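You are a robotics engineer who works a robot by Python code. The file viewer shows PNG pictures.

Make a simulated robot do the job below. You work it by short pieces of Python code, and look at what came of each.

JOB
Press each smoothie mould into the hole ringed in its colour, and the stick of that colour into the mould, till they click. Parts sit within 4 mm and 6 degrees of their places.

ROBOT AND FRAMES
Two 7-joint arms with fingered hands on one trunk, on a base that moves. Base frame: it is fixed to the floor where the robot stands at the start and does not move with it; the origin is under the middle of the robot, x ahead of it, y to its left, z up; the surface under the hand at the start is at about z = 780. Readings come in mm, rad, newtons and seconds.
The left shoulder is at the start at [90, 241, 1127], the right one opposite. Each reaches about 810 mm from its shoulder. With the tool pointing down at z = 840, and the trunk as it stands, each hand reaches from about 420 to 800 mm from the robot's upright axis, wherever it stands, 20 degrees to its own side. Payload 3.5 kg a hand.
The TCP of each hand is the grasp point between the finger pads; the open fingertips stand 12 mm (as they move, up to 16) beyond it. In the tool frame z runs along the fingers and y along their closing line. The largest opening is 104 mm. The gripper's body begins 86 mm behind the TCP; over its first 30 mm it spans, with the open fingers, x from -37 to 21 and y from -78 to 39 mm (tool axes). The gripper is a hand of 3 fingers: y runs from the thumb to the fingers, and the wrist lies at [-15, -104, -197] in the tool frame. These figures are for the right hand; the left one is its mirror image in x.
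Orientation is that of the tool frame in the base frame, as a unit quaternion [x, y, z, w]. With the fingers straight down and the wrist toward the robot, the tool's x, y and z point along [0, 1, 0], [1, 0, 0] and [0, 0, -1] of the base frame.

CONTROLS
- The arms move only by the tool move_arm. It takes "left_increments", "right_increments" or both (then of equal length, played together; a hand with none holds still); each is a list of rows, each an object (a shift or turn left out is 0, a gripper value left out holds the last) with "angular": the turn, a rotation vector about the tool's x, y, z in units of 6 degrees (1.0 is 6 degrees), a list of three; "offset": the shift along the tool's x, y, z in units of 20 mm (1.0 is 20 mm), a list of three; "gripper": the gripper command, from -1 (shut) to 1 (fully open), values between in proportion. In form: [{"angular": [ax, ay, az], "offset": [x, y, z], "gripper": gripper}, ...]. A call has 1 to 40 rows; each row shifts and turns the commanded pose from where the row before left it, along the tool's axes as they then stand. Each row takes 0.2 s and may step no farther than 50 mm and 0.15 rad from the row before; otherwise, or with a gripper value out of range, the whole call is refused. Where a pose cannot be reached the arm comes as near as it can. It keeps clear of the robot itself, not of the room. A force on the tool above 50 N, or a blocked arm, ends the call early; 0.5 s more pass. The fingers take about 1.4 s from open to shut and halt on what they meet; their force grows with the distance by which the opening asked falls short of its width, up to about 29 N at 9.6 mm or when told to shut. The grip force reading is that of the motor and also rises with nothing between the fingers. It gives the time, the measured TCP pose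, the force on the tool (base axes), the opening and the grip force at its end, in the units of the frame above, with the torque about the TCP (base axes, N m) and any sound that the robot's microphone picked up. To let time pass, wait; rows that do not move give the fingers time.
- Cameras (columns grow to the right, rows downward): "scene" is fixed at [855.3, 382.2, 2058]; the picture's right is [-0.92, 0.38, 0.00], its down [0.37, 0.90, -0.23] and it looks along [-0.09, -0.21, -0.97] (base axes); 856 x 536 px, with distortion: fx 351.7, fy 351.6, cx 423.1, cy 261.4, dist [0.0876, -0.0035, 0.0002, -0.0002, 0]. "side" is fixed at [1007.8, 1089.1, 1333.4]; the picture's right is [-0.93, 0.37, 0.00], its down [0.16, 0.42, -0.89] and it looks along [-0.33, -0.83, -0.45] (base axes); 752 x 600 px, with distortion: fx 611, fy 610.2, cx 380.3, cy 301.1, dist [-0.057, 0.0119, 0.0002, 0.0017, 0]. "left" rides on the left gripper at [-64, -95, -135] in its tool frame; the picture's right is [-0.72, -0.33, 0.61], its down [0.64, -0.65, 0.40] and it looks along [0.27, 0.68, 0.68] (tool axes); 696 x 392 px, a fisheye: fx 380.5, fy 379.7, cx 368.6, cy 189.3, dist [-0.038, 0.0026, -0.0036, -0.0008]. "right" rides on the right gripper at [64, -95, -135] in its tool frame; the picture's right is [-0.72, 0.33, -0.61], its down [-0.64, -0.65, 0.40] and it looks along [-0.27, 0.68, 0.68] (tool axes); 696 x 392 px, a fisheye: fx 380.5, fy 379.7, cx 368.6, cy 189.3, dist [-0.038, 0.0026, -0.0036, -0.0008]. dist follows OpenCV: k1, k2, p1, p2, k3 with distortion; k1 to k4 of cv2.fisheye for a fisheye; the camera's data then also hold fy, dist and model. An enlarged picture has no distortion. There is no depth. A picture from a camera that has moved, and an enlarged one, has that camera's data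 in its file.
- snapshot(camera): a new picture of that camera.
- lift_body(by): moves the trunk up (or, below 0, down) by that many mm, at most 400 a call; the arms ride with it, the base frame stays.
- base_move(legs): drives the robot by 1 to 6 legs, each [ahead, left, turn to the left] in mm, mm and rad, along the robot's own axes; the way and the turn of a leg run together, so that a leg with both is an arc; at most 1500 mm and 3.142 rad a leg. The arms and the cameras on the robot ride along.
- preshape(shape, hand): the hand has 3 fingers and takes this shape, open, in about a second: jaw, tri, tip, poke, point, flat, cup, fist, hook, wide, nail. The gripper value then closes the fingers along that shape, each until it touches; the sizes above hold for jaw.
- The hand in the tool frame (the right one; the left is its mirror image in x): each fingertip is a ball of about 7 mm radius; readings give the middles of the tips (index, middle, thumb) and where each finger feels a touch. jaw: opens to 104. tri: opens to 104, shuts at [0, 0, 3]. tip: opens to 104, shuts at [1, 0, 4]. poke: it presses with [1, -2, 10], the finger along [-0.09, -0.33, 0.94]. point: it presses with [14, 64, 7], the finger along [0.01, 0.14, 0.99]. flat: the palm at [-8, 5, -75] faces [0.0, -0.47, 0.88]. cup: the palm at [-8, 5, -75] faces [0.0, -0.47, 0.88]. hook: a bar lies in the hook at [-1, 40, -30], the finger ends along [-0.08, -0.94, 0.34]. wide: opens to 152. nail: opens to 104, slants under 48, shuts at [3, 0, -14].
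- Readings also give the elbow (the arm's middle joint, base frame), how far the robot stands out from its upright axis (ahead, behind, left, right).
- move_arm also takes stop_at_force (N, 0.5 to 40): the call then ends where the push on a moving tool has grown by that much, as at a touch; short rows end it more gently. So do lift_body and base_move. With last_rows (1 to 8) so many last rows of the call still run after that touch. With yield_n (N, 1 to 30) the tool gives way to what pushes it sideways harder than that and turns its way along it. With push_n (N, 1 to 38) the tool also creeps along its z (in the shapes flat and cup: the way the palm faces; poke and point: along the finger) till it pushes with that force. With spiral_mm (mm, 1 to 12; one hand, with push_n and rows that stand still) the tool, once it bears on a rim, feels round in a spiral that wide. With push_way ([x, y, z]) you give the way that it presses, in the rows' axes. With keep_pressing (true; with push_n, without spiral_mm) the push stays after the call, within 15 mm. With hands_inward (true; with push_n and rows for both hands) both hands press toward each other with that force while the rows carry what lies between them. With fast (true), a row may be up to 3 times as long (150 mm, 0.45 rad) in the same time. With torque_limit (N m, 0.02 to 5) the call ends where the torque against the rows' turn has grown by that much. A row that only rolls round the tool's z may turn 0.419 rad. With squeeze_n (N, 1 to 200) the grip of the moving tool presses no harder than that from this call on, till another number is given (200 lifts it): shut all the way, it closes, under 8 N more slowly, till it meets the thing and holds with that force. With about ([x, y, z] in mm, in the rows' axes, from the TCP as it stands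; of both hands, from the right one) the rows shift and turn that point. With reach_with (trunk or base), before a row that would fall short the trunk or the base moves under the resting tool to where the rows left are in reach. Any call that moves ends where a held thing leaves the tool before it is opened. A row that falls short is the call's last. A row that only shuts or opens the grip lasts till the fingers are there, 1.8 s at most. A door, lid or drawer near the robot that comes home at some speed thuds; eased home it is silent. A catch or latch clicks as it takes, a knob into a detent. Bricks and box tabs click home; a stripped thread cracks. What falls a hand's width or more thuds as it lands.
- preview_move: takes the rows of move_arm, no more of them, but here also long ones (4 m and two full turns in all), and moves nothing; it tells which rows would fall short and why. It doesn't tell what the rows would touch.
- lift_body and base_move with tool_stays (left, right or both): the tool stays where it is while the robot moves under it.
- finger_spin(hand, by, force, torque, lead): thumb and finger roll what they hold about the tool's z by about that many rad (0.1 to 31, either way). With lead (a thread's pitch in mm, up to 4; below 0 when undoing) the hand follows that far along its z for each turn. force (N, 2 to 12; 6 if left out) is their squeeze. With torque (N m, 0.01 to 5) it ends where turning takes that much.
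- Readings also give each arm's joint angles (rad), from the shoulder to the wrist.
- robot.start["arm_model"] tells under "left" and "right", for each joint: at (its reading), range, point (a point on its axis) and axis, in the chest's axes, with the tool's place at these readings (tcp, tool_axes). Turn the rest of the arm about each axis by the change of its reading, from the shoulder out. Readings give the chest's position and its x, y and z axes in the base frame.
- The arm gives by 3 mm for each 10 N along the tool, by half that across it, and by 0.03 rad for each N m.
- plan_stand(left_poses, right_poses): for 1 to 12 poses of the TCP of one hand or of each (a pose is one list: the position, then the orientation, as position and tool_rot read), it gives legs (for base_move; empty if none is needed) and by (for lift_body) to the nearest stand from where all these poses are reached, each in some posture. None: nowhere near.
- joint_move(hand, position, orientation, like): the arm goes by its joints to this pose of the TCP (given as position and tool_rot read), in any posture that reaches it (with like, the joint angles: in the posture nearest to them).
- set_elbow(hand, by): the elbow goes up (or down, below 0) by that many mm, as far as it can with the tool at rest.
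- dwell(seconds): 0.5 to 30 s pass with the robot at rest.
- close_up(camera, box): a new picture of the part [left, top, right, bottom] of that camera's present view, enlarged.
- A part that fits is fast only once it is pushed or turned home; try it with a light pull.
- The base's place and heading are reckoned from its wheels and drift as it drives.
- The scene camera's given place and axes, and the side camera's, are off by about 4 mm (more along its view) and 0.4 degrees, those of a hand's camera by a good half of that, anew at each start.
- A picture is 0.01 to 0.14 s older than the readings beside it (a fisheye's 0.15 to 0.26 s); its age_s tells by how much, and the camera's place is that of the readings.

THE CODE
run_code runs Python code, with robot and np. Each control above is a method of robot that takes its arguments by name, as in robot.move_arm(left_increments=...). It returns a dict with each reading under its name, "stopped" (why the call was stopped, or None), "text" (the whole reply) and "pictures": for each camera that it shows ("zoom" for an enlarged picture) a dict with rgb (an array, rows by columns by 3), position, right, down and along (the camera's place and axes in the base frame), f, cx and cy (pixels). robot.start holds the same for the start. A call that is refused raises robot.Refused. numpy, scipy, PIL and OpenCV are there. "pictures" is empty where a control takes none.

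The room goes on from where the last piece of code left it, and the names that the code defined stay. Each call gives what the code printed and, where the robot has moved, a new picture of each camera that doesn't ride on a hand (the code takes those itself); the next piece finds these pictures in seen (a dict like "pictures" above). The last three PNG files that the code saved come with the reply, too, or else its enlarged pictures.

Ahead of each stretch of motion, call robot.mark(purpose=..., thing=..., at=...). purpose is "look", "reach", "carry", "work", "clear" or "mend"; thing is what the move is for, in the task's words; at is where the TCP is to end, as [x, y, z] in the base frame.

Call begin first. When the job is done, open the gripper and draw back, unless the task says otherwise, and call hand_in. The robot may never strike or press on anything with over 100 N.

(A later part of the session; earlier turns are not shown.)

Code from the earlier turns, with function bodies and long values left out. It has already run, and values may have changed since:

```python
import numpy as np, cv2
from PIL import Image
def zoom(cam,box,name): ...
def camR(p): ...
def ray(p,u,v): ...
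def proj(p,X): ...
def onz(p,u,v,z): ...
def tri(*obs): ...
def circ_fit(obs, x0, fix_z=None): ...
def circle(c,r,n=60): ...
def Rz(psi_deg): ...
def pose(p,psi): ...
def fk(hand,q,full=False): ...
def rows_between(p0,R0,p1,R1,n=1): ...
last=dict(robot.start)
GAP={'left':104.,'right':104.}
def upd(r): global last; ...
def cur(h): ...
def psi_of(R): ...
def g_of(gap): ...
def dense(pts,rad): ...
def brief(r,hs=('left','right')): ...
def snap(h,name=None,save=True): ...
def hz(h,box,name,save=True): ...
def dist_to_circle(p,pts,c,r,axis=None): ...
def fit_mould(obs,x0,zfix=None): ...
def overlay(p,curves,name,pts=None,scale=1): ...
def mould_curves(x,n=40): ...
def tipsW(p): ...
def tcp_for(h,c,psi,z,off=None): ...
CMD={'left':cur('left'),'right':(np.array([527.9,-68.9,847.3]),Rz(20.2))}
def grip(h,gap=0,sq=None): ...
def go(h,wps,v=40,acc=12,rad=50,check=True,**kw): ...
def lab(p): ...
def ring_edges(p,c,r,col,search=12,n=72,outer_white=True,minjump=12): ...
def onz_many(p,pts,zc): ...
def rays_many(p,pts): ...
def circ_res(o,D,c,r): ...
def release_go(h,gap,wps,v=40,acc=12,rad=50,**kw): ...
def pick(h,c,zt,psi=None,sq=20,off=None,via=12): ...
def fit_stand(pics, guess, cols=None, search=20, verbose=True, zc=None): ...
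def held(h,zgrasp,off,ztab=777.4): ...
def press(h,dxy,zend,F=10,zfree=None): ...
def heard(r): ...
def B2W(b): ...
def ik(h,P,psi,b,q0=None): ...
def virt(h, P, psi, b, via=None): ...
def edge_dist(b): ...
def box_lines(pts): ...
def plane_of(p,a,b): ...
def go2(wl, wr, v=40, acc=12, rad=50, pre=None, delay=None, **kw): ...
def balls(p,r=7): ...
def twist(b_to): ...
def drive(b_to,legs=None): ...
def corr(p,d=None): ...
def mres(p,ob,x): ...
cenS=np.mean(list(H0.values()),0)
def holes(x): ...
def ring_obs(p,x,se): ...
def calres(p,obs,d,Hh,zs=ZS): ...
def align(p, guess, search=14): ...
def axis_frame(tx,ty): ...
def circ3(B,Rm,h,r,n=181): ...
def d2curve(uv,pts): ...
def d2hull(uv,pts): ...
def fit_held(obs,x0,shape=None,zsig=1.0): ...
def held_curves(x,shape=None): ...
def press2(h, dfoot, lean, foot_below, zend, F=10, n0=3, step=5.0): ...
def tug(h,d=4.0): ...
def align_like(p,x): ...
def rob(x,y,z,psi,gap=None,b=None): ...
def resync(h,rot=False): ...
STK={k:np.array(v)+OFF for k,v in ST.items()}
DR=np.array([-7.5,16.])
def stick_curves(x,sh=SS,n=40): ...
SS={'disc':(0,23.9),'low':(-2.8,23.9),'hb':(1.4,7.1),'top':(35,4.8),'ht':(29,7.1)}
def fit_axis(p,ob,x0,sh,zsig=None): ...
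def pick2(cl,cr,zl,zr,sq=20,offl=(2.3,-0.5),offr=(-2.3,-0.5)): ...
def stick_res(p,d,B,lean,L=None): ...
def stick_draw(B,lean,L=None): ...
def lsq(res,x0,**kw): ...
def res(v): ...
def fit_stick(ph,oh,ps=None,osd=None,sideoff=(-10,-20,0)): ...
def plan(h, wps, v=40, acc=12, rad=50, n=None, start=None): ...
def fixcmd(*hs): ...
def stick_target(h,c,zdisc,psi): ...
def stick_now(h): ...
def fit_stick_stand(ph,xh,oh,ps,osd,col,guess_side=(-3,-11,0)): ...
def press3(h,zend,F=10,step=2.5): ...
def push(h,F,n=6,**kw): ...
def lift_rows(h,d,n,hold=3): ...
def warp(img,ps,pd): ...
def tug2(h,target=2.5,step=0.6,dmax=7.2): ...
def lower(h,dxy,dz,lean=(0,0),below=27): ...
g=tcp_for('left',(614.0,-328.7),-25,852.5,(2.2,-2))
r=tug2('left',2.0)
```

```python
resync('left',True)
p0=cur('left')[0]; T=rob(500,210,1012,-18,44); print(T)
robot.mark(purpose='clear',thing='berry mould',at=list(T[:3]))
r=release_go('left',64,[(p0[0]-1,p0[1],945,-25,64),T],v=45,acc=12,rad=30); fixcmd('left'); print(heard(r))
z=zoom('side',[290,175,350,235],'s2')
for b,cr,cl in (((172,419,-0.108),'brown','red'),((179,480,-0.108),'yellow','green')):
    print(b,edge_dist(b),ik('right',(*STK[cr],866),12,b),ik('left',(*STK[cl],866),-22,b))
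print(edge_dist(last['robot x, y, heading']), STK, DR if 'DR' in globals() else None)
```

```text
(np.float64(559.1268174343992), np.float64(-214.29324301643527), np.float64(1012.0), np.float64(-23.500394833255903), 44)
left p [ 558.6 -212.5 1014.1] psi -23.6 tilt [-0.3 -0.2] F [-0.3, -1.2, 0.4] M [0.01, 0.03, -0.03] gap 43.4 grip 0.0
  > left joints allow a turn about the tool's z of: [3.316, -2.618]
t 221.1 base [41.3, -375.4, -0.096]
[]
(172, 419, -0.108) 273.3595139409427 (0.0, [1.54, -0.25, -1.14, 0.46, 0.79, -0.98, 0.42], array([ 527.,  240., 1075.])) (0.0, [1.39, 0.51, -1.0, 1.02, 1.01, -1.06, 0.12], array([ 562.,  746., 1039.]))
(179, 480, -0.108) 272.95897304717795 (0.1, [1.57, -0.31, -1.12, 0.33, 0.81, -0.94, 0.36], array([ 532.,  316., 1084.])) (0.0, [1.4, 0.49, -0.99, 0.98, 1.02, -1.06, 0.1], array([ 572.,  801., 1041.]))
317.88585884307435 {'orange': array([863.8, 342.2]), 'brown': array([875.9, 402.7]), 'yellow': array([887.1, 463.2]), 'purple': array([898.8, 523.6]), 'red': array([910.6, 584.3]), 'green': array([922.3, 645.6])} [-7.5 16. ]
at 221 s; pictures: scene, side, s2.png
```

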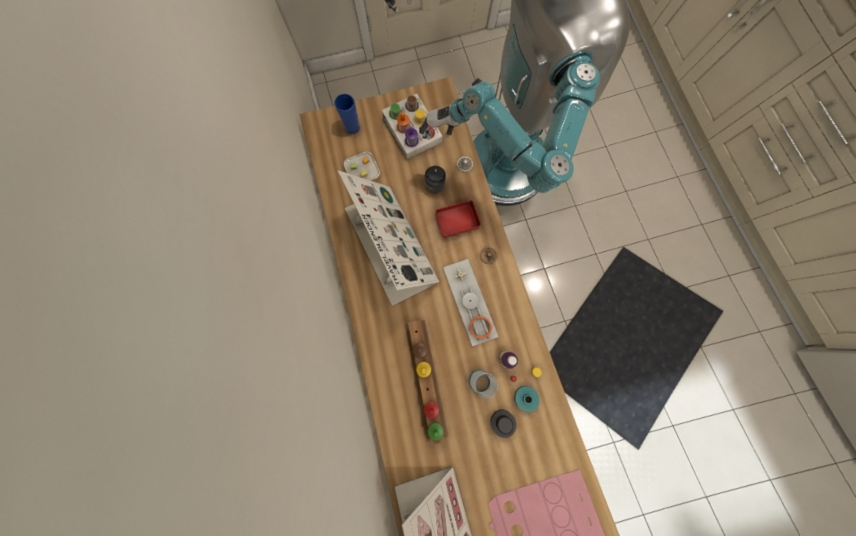

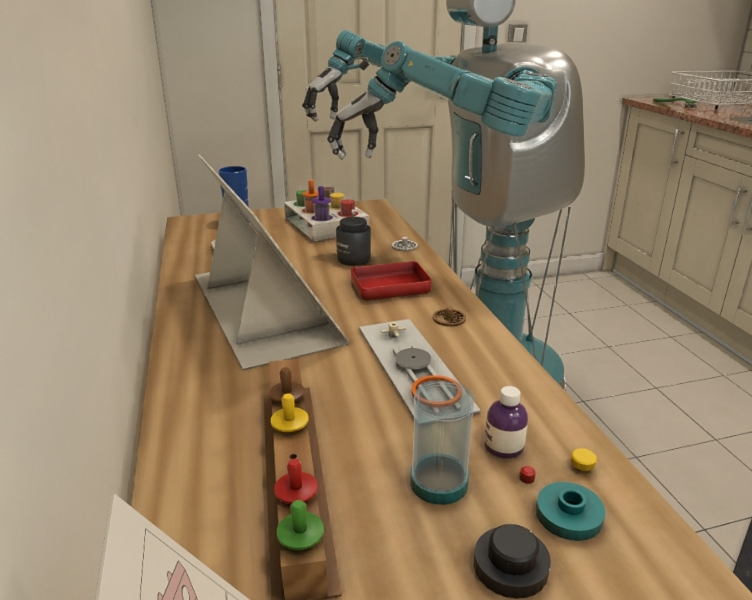

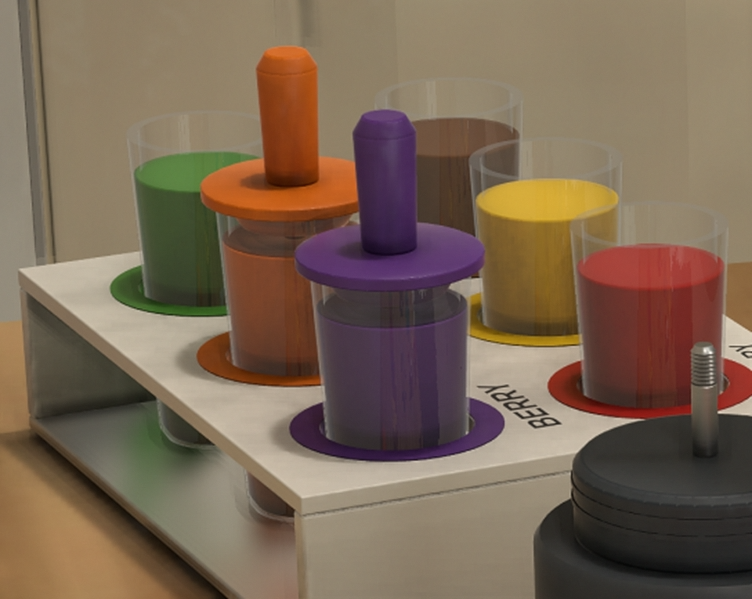

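```python
def S2O(p,x=(12,8,0.025)):
    c,s=np.cos(x[2]),np.sin(x[2]); return cenS+np.array([[c,-s],[s,c]])@(np.array(p[:2])-cenS)+np.array(x[:2])
bB=(*S2O((171,419)),-0.108+0.025); print(bB,S2O(STK['brown']),S2O(STK['red']))
robot.mark(purpose='reach',thing='brown stick and red stick',at=[*S2O(STK['brown']),866])
r=drive(bB)
pr=snap('right','r0'); pl=snap('left','l0')
SO={c:S2O(STK[c]) for c in STK}
overlay(pr,[circle((*SO[c],846.5),23.9) for c in ('brown','yellow','red','green')],'r0',scale=2)
overlay(corr(pl),[circle((*SO[c],846.5),23.9) for c in ('brown','yellow','red','green')],'l0',scale=2)
```

```text
(np.float64(162.45601652816816), np.float64(416.633076923734), -0.08299999999999999) [867.5 418. ] [897.7 600.4]
left p [ 680.2  606.3 1012.9] psi -23.3 tilt [-0.2  0. ] F [0.4, -1.2, -0.3] M [0.01, -0.03, 0.0] gap 43.4 grip 0.1
right p [ 622.    98.2 1010.1] psi 9.6 tilt [-0.4  0.2] F [-1.2, 0.4, -0.7] M [0.01, -0.02, 0.01] gap 39.3 grip 0.1
t 225.5 base [163.6, 445.5, -0.086]
at 226 s; pictures: scene, side, r0.png, l0.png
```

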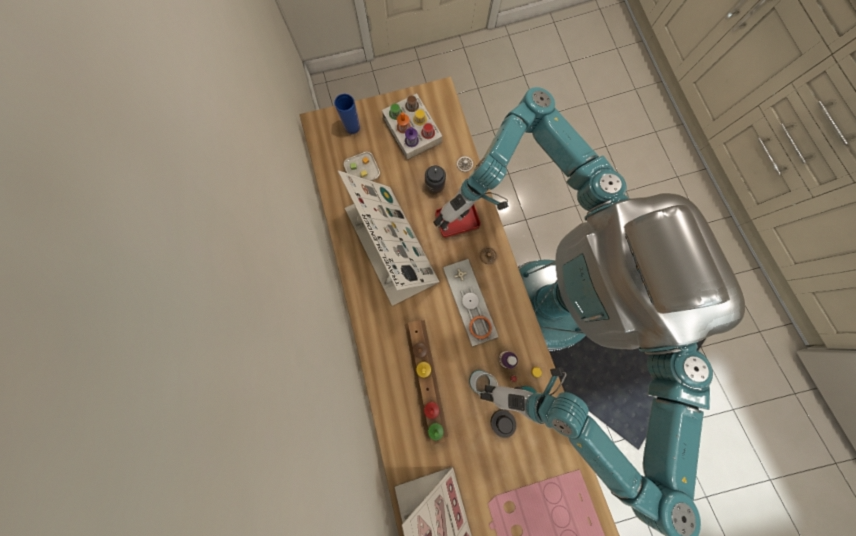

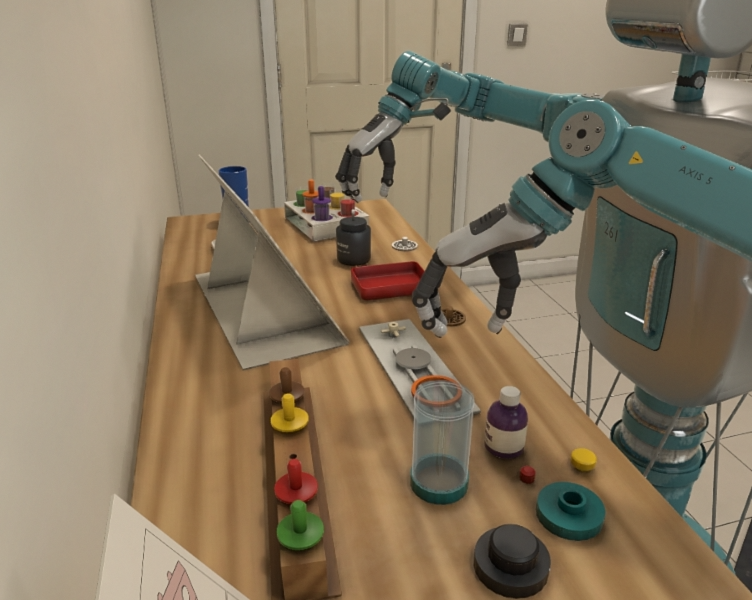

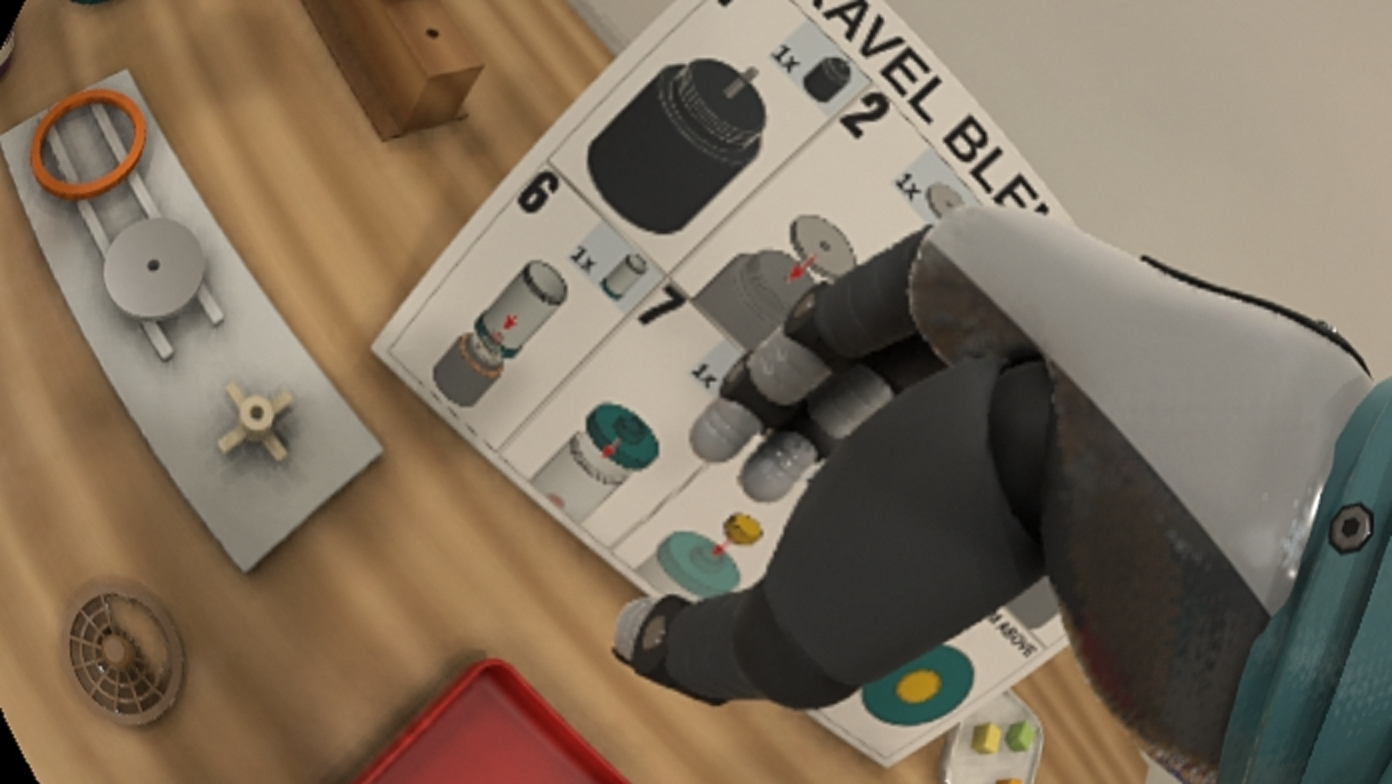

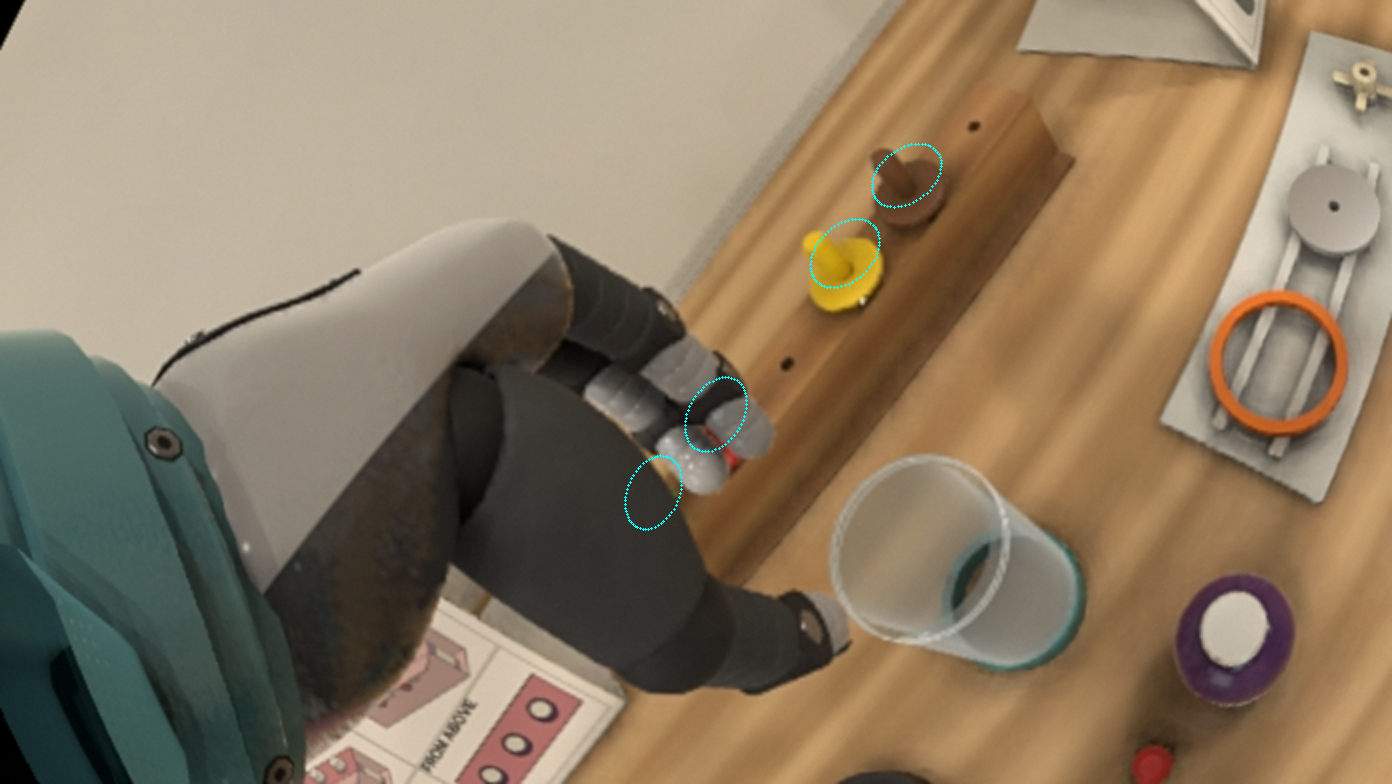

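```python
pz=corr(hz('left',[385,60,490,165],'l1'))
plc=corr(pl)
for c,uv in (('brown',(909/2,193/2)),('yellow',(846/2,274/2))):
    q=onz(plc,uv,846.5); print(c,q,q[:2]-SO[c])
```

```text
Traceback (most recent call last):
  File "code115", line 4, in <module>
    q=onz(plc,uv,846.5); print(c,q,q[:2]-SO[c])
TypeError: onz() missing 1 required positional argument: 'z'
at 226 s; pictures: l1.png
```

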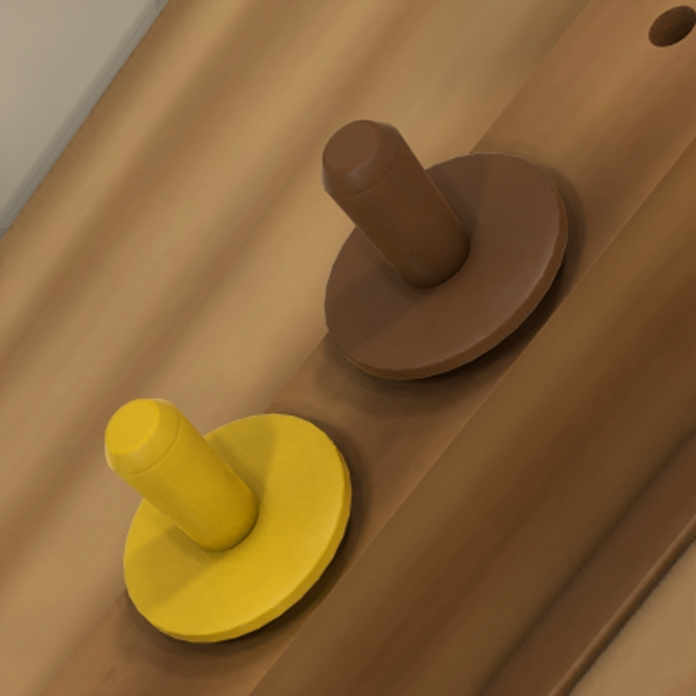

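```python
obB={'disc':[(490,153),(531,172),(556,210),(440,163),(355,230),(328,285)],'low':[(400,379),(460,366),(520,325),(560,260),(350,362)],'top':[(360,121),(330,145),(345,176),(380,145)]}
obY={'disc':[(280,413),(320,428),(220,428),(140,505),(124,560)],'low':[(200,642),(260,628),(315,582),(347,520),(150,624)],'top':[(138,400),(108,425),(125,456),(158,425)]}
xb,e=fit_axis(pz,obB,(*SO['brown'],846.5),SS,zsig=0.5); print(xb,e)
xy,e=fit_axis(pz,obY,(*SO['yellow'],846.5),SS,zsig=0.5); print(xy,e)
print(xb[:2]-SO['brown'],xy[:2]-SO['yellow'])
d=(xb[:2]-SO['brown']+xy[:2]-SO['yellow'])/2
b=last['robot x, y, heading']
print(ik('right',(*(SO['brown']+d),866),12,b),ik('left',(*(SO['red']+d),866),-22,b))
```

```text
[857.3 429.6 845.9] [ 1.8 -5.5 -2.5  1.9  0.2  0.3 -0.9 -0.3  0.8 -0.1  0.8  5.9  0.8  4.1  6.8 -1.2]
[865.7 491.4 847.4] [ 1.9  1.6  0.3  1.4  1.6 -0.1  0.9  0.  -0.2  2.6  4.3  3.3  5.7  5.5  1.7]
[-10.2  11.7] [-11.5  12.7]
(0.0, [1.49, -0.12, -1.17, 0.73, 0.75, -1.07, 0.55], array([ 527.,  236., 1057.])) (0.0, [1.37, 0.52, -1.01, 1.1, 1.0, -1.08, 0.17], array([ 544.,  785., 1035.]))
at 226 s; pictures: none, as the robot has not moved
```

```python
cB=xb[:2]; cR=SO['red']+d+np.array([-1,0.5])
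gr=tcp_for('right',cB,12,912,(-2.5,-1)); gl=tcp_for('left',cR,-22,912,(2.3,-0.5)); print(gr,gl)
robot.mark(purpose='reach',thing='brown stick and red stick',at=list(gr[:3]))
r=go2([(gl[0]-60,gl[1],1000,-22,44),(gl[0],gl[1],955,-22,44),(*gl,44)],[(705,370,1005,12,44),(gr[0],gr[1],960,12,44),(*gr,44)],v=45,acc=12,rad={'left':30,'right':45},delay={'left':3}); fixcmd('left','right')
pr=hz('right',[245,200,385,340],'r1'); pl=corr(hz('left',[350,200,490,340],'l1'))
```

```text
(857.7904449123267, 432.26371854722663, 912, 12) (885.4343339528615, 610.7220767336554, 912, -22)
left p [885.4 609.6 911.6] psi -22.4 tilt [-0.3 -0.2] F [-0.1, 0.2, 0.7] M [0.01, -0.01, -0.01] gap 43.4 grip 0.0
right p [860.1 430.8 911.5] psi 11.4 tilt [-0.7 -0.1] F [0.9, -0.6, -0.5] M [0.01, 0.0, -0.01] gap 42.4 grip 0.1
  > left joints allow a turn about the tool's z of: [0.698, -1.571]
  > right joints allow a turn about the tool's z of: [0.524, -0.349]
t 229.0 base [163.6, 445.9, -0.086]
at 229 s; pictures: scene, side, r1.png, l1.png
```

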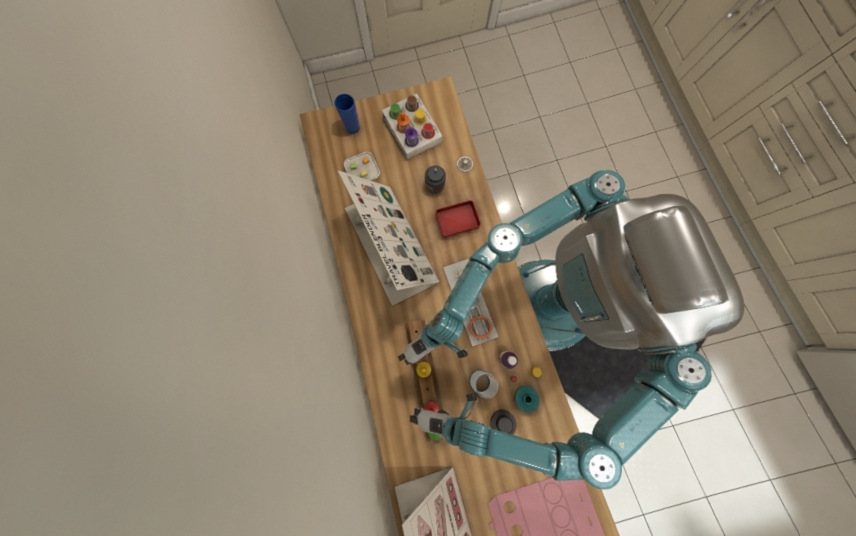

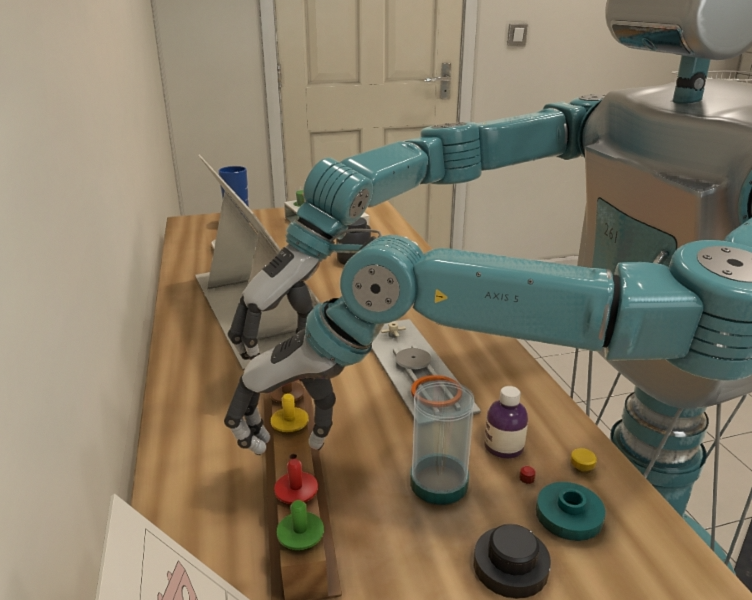

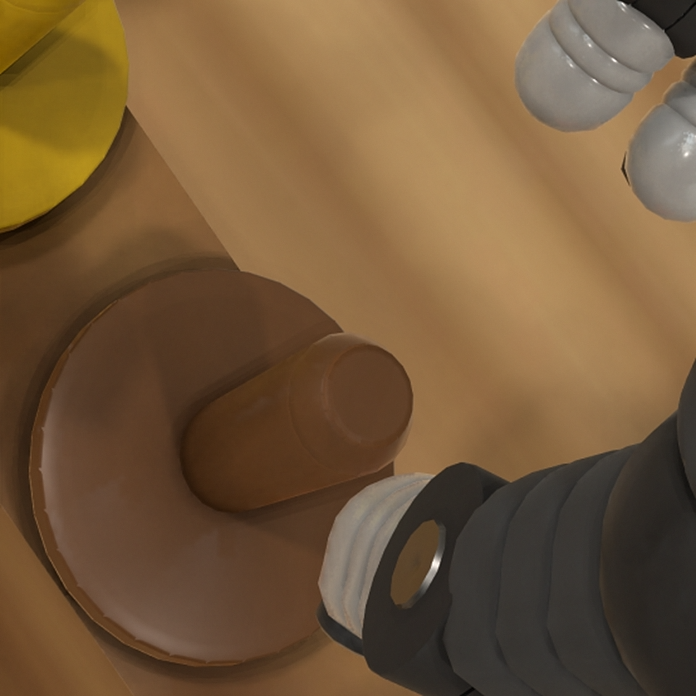

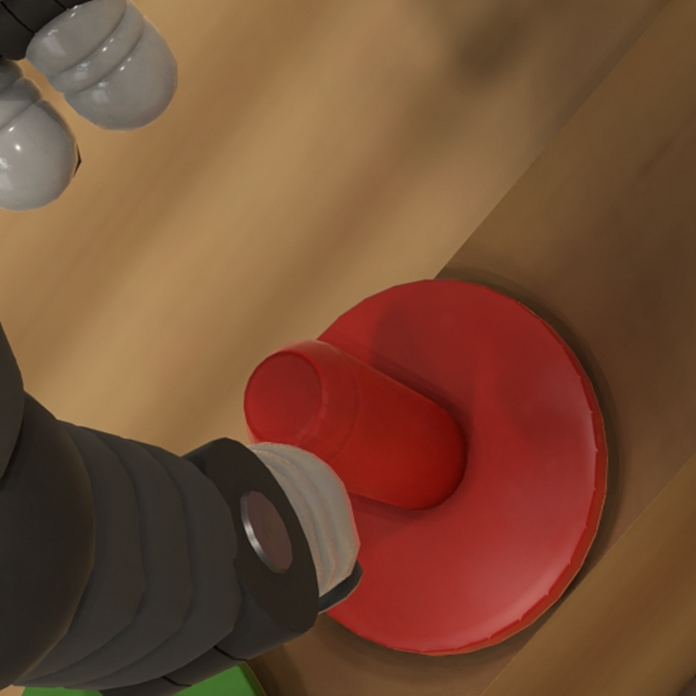

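```python
obB={'disc':[(215,268),(280,285),(330,322),(160,278),(300,640),(115,302)],'low':[(30,460),(45,385),(45,540),(100,622),(170,660),(225,665)],'hb':[(183,455),(200,497),(230,512),(190,423)],'top':[(370,345),(411,395),(365,450),(328,400)]}
obR={'disc':[(445,279),(380,293),(330,328),(505,295),(345,625),(400,650)],'low':[(607,460),(595,395),(590,545),(530,625),(460,655)],'hb':[(467,455),(450,495),(420,509),(458,420)],'top':[(285,351),(246,400),(288,445),(323,395)]}
xb,e=fit_axis(pr,obB,(*cB,846.5),SS,zsig=0.5); print(xb,e)
xr,e=fit_axis(pl,obR,(*cR,846.5),SS,zsig=0.5); print(xr,e)
overlay(pr,stick_curves(xb),'o1'); overlay(pl,stick_curves(xr),'o2')
for h,x_ in (('right',xb),('left',xr)):
    p,R=cur(h); print(h,'axis in tool (vertical)',Rz(psi_of(R)).T@(x_-p))
```

```text
[853.7 432.7 848.4] [ 2.2 -0.4 -2.6  1.4 -0.2  1.5  1.5  2.9 -1.1 -0.6  0.3  1.2 -3.1 -2.5 -1.4 -1.7  7.3  4.7 11.4  3.7  3.9]
[883.5 616.5 848.5] [ 0.8 -0.4 -0.9  0.2  0.4  1.6  0.  -0.  -0.6  1.4  2.5 -1.6 -2.  -1.9 -0.2  7.4  3.5  5.4  4.2  4. ]
right axis in tool (vertical) [ 3.1 -5.9 63.1]
left axis in tool (vertical) [ 5.6 -4.4 63.1]
at 229 s; pictures: o1.png, o2.png
```

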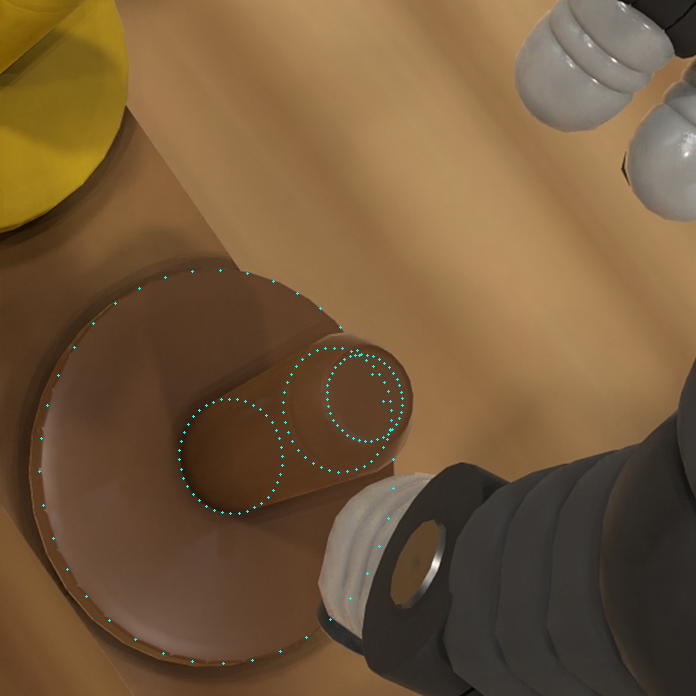

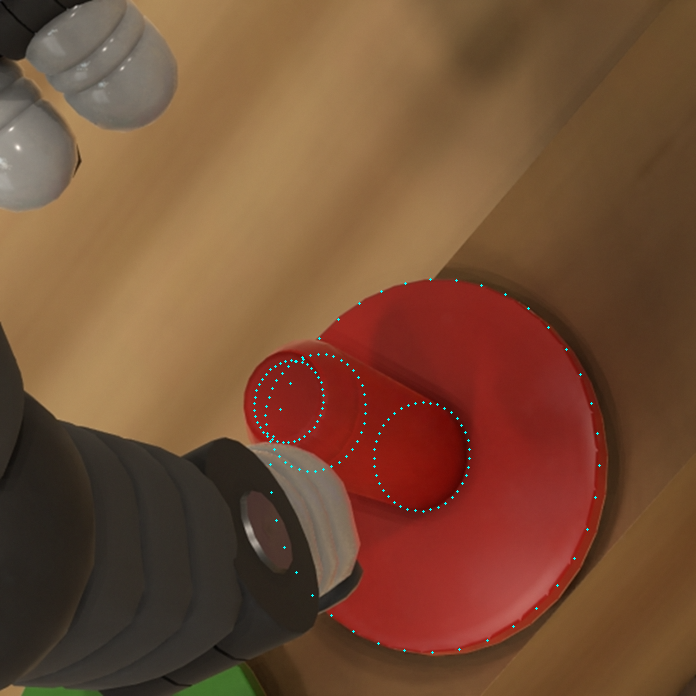

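```python
def pick3(cl,cr,zl,zr,offl=(5.0,0.1),offr=(-2.5,-1.0)):
    w={}
    for h,c,zt,off in (('left',cl,zl,offl),('right',cr,zr,offr)):
        resync(h,True); psi=psi_of(CMD[h][1]); g=tcp_for(h,c,psi,zt,off); w[h]=[(g[0],g[1],CMD[h][0][2]-14,psi,36),(*g,30)]; print(h,g)
    r=go2(w['left'],w['right'],v=20,acc=7,rad=10); fixcmd('left','right')
    err={h:Rz(w[h][-1][3]).T@(cur(h)[0]-np.array(w[h][-1][:3])) for h in w}; print('err in tool',err)
    if r['stopped'] or max(np.linalg.norm(last[h+'_wrist_force']) for h in w)>3.5 or max(np.abs(e[:2]).max() for e in err.values())>2.0: print('NOT CLOSING'); return r
    return close2()
def close2():
    r=upd(robot.move_arm(left_increments=[{'gripper':g_of(7)}],right_increments=[{'gripper':g_of(7)}],squeeze_n=10)); GAP['left']=GAP['right']=7; brief(r); print(last['left_fingertips'],last['right_fingertips']); return r
r=pick3(xr[:2],xb[:2],866.5,866.5)
pr=hz('right',[240,190,420,360],'r1'); pl=corr(hz('left',[317,190,497,360],'l1'))
```

```text
left (881.4620333600284, 611.8948251983917, 866.5, np.float64(-22.42962087885712))
right (854.2081770255897, 435.34686281834047, 866.5, np.float64(11.445740937674167))
left p [881.1 613.6 867.8] psi -22.4 tilt [-0.   0.2] F [-0.2, 0.6, -0.6] M [0.02, 0.02, 0.01] gap 30.5 grip 0.0
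right p [855.  435.2 866.4] psi 11.4 tilt [-0.1  0.4] F [0.2, -0.1, -0.5] M [0.01, 0.01, 0.04] gap 30.4 grip 0.0
  > left joints allow a turn about the tool's z of: [0.698, -1.571]
  > right joints allow a turn about the tool's z of: [0.524, -0.349]
t 230.7 base [163.6, 445.9, -0.086]
err in tool {'left': array([ 1.4, -1. , -1.3]), 'right': array([-0.3,  0.7,  0.1])}
left p [881.  613.6 867.9] psi -22.4 tilt [-0.   0.2] F [0.3, 0.5, -0.6] M [-0.01, -0.03, 0.01] gap 10.3 grip 7.1
right p [854.8 435.1 866.4] psi 11.4 tilt [-0.1  0.4] F [-1.2, -0.3, -0.4] M [0.0, 0.01, -0.01] gap 9.6 grip 5.6
  > left_mean force: [-0.03, 0.1, -0.14]
  > left_touch: [[-2.8, 6.9, 4.6], [7.9, 6.5, 2.9], [2.6, -6.0, 1.3]]
  > right_mean force: [-0.21, 0.22, 0.29]
  > right_touch: [[1.5, 7.0, 2.6], [-8.5, 6.4, 3.6], [-0.7, -4.7, 2.9]]
  > left joints allow a turn about the tool's z of: [0.698, -1.571]
  > right joints allow a turn about the tool's z of: [0.524, -0.349]
t 232.4 base [163.6, 445.9, -0.086]
[[-6.7, 9.8, 4.4], [11.5, 10.8, 2.4], [-0.5, -11.7, 1.7]] [[6.2, 10.9, 3.0], [-11.9, 11.1, 4.1], [1.0, -11.5, 2.6]]
at 232 s; pictures: scene, side, r1.png, l1.png
```

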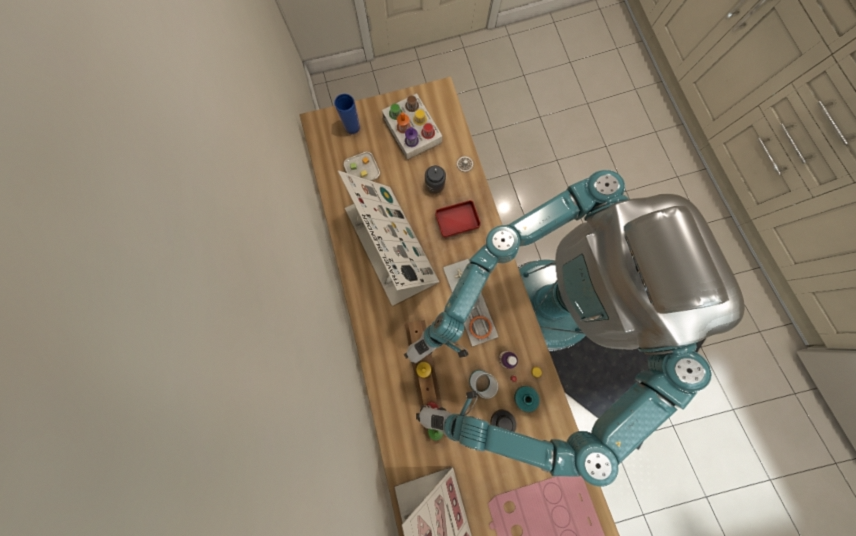

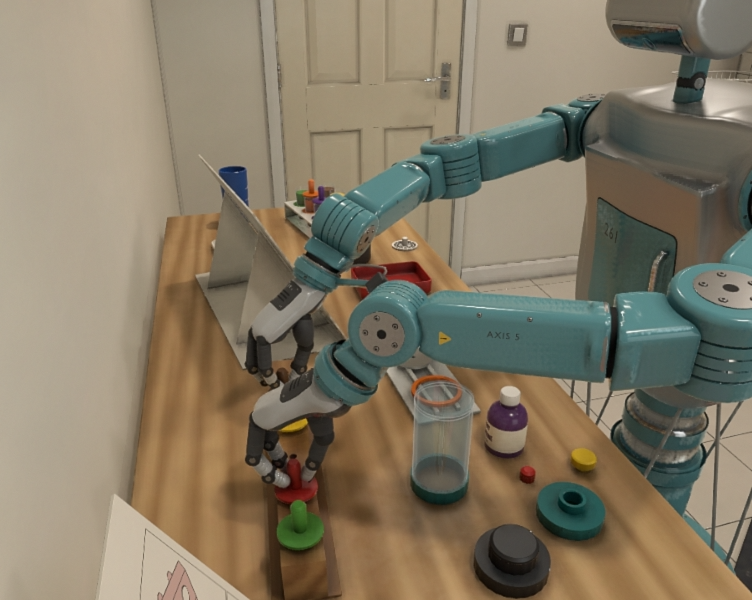

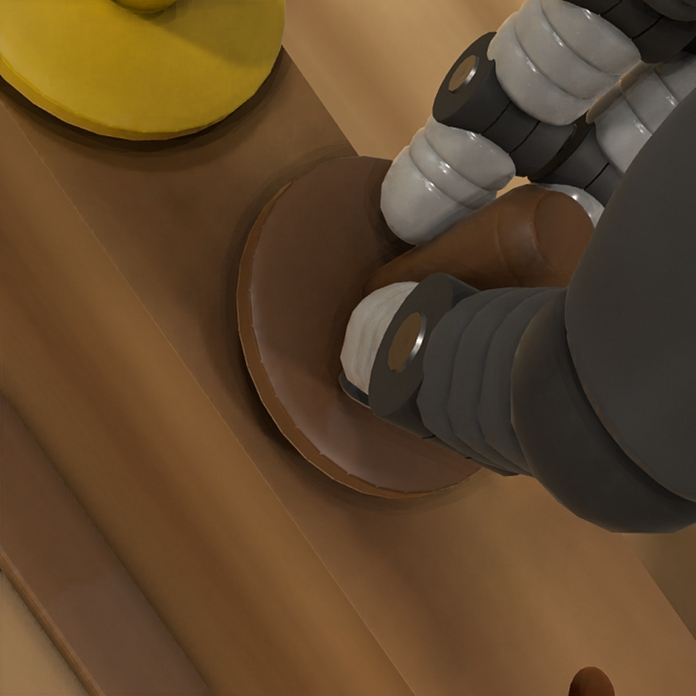

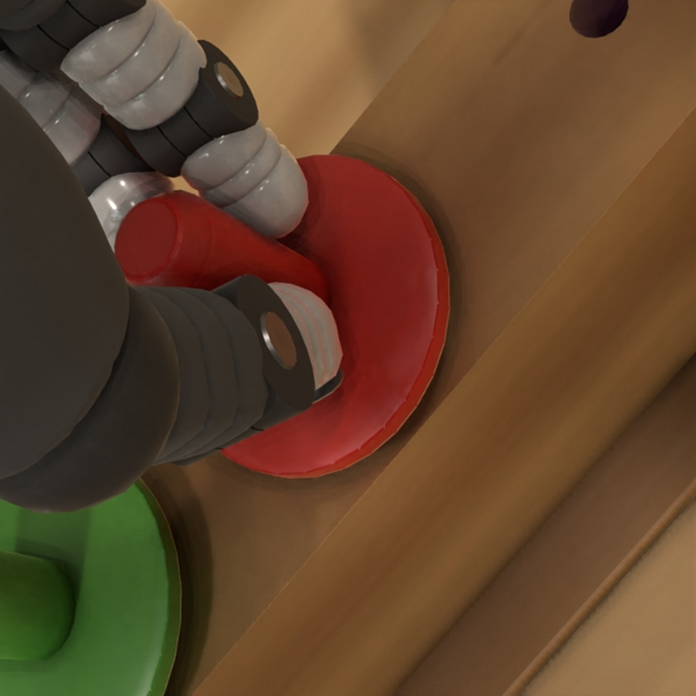

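```python
TL=rob(500,210,1025,-18); TR=rob(500,-190,1025,18); print(TL,TR)
robot.mark(purpose='carry',thing='brown stick and red stick',at=list(TR[:3]))
pl_,pr_=CMD['left'][0],CMD['right'][0]
r=go2([(pl_[0],pl_[1],1005,psi_of(CMD['left'][1])),(pl_[0]-70,pl_[1],1025,-22),TL],[(pr_[0],pr_[1],1005,psi_of(CMD['right'][1])),(705,385,1025,12),TR],v=38,acc=9,rad=40); fixcmd('left','right')
print(last['left_fingertips'],last['right_fingertips'])
pr=hz('right',[240,190,420,360],'r1'); pl=corr(hz('left',[317,190,497,360],'l1'))
```

```text
(np.float64(679.7898855904442), np.float64(612.176883583149), np.float64(1025.0), np.float64(-22.927437038125078), None) (np.float64(645.432273645638), np.float64(213.65517212761225), np.float64(1025.0), np.float64(13.07256296187492), None)
left p [ 679.5  611.8 1024.6] psi -22.7 tilt [-0.2  0. ] F [-0.2, 0.7, -0.5] M [-0.02, 0.0, 0.01] gap 9.1 grip 7.0
right p [ 646.1  213.1 1024.9] psi 12.8 tilt [0.2 0.1] F [-0.4, 0.0, -0.5] M [0.03, 0.0, 0.0] gap 8.5 grip 5.1
  > left_touch: [[-2.8, 5.3, 4.3], [8.2, 6.9, 2.1], [2.2, -7.5, 1.9]]
  > right_touch: [[2.0, 6.2, 2.6], [-8.4, 7.4, 2.9], [-0.5, -5.4, 2.5]]
  > left joints allow a turn about the tool's z of: [3.316, -2.618]
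  > right joints allow a turn about the tool's z of: [2.618, -3.316]
t 236.3 base [163.6, 445.9, -0.086]
[[-6.7, 9.8, 4.4], [11.2, 10.5, 4.0], [-0.5, -11.7, 1.7]] [[5.6, 10.8, 4.5], [-10.6, 10.6, 3.6], [0.2, -11.0, 3.8]]
at 236 s; pictures: scene, side, r1.png, l1.png
```

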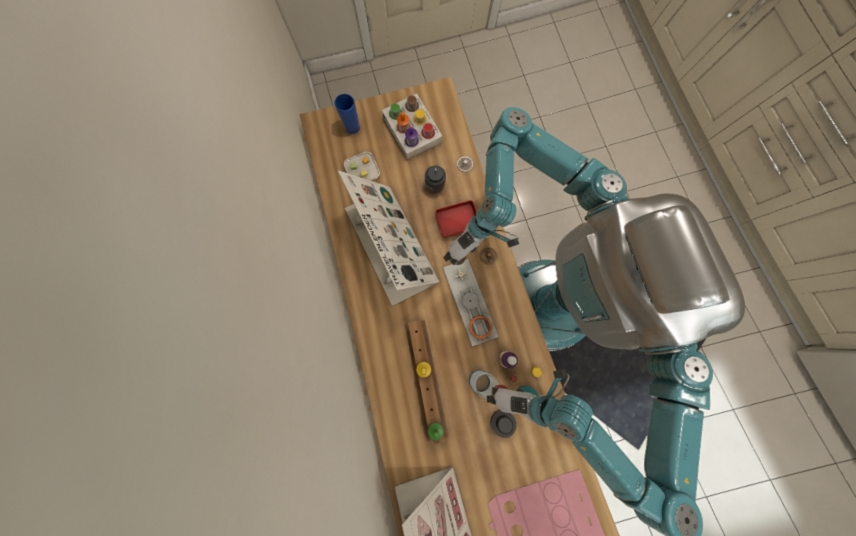

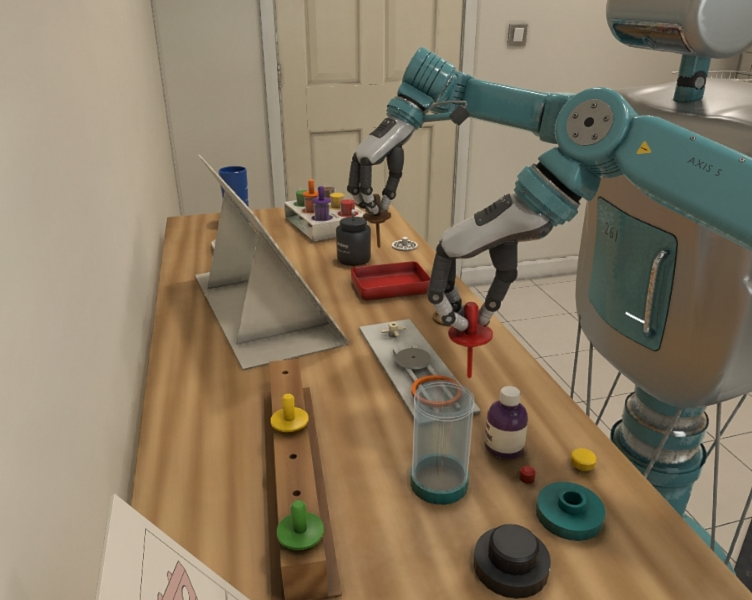

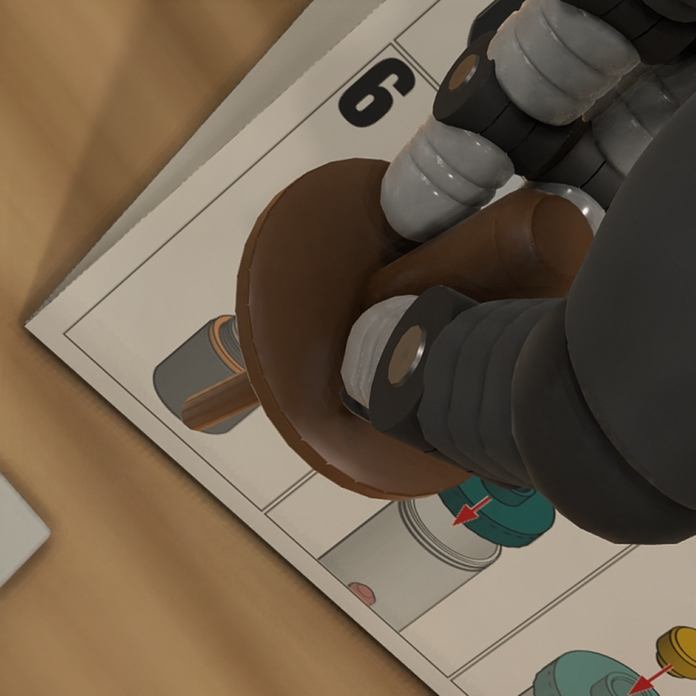

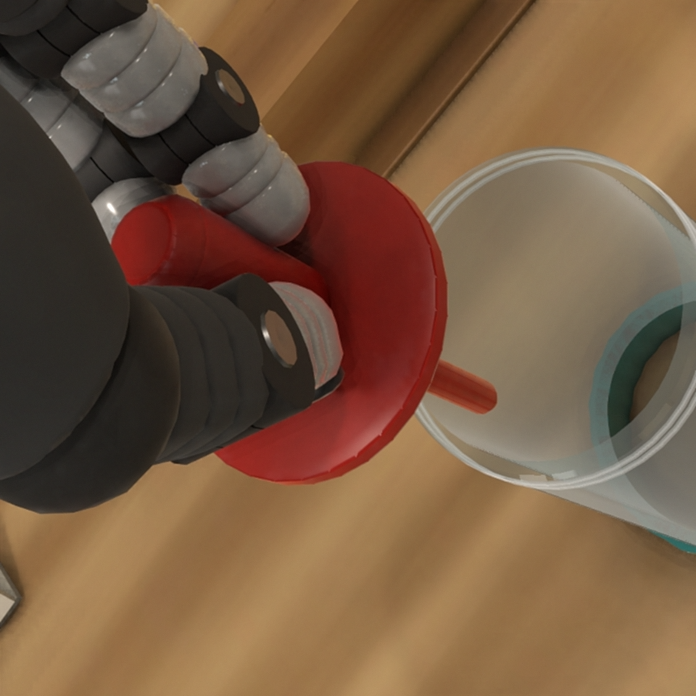

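```python
robot.mark(purpose='carry',thing='brown stick and red stick',at=[555,-462,915])
r=drive((48,-355,-0.072))
print(last['left_fingertips'],last['right_fingertips'])
pr=hz('right',[240,190,420,360],'r1'); pl=corr(hz('left',[317,190,497,360],'l1'))
fr=snap('right','r0',save=False); fl=corr(snap('left','l0',save=False))
Image.fromarray(np.vstack([fr['rgb'],fl['rgb']])).resize((1044,1176),Image.BICUBIC).save('both.png')
```

```text
left p [ 558.3 -182.2 1024.8] psi -21.4 tilt [-0.2  0. ] F [-0.1, -0.4, -0.1] M [0.0, 0.0, -0.03] gap 8.0 grip 3.4
right p [ 535.2 -580.  1023.2] psi 14.2 tilt [ 0.1 -0.1] F [-0.8, 0.2, -0.9] M [0.0, -0.02, -0.01] gap 8.4 grip 3.5
  > left_touch: [[-1.3, 5.3, 3.7], [8.8, 6.2, 3.2], [1.9, -6.0, 3.1]]
  > right_touch: [[1.4, 7.1, 4.8], [-8.8, 6.6, 4.3], [-1.6, -5.0, 3.1]]
t 241.3 base [46.7, -363.7, -0.061]
[[-6.2, 8.5, 3.2], [11.2, 10.5, 4.0], [0.4, -11.4, 2.8]] [[5.6, 10.8, 4.5], [-11.8, 11.1, 4.5], [0.6, -12.0, 3.1]]
at 241 s; pictures: scene, side, r1.png, l1.png, both.png
```

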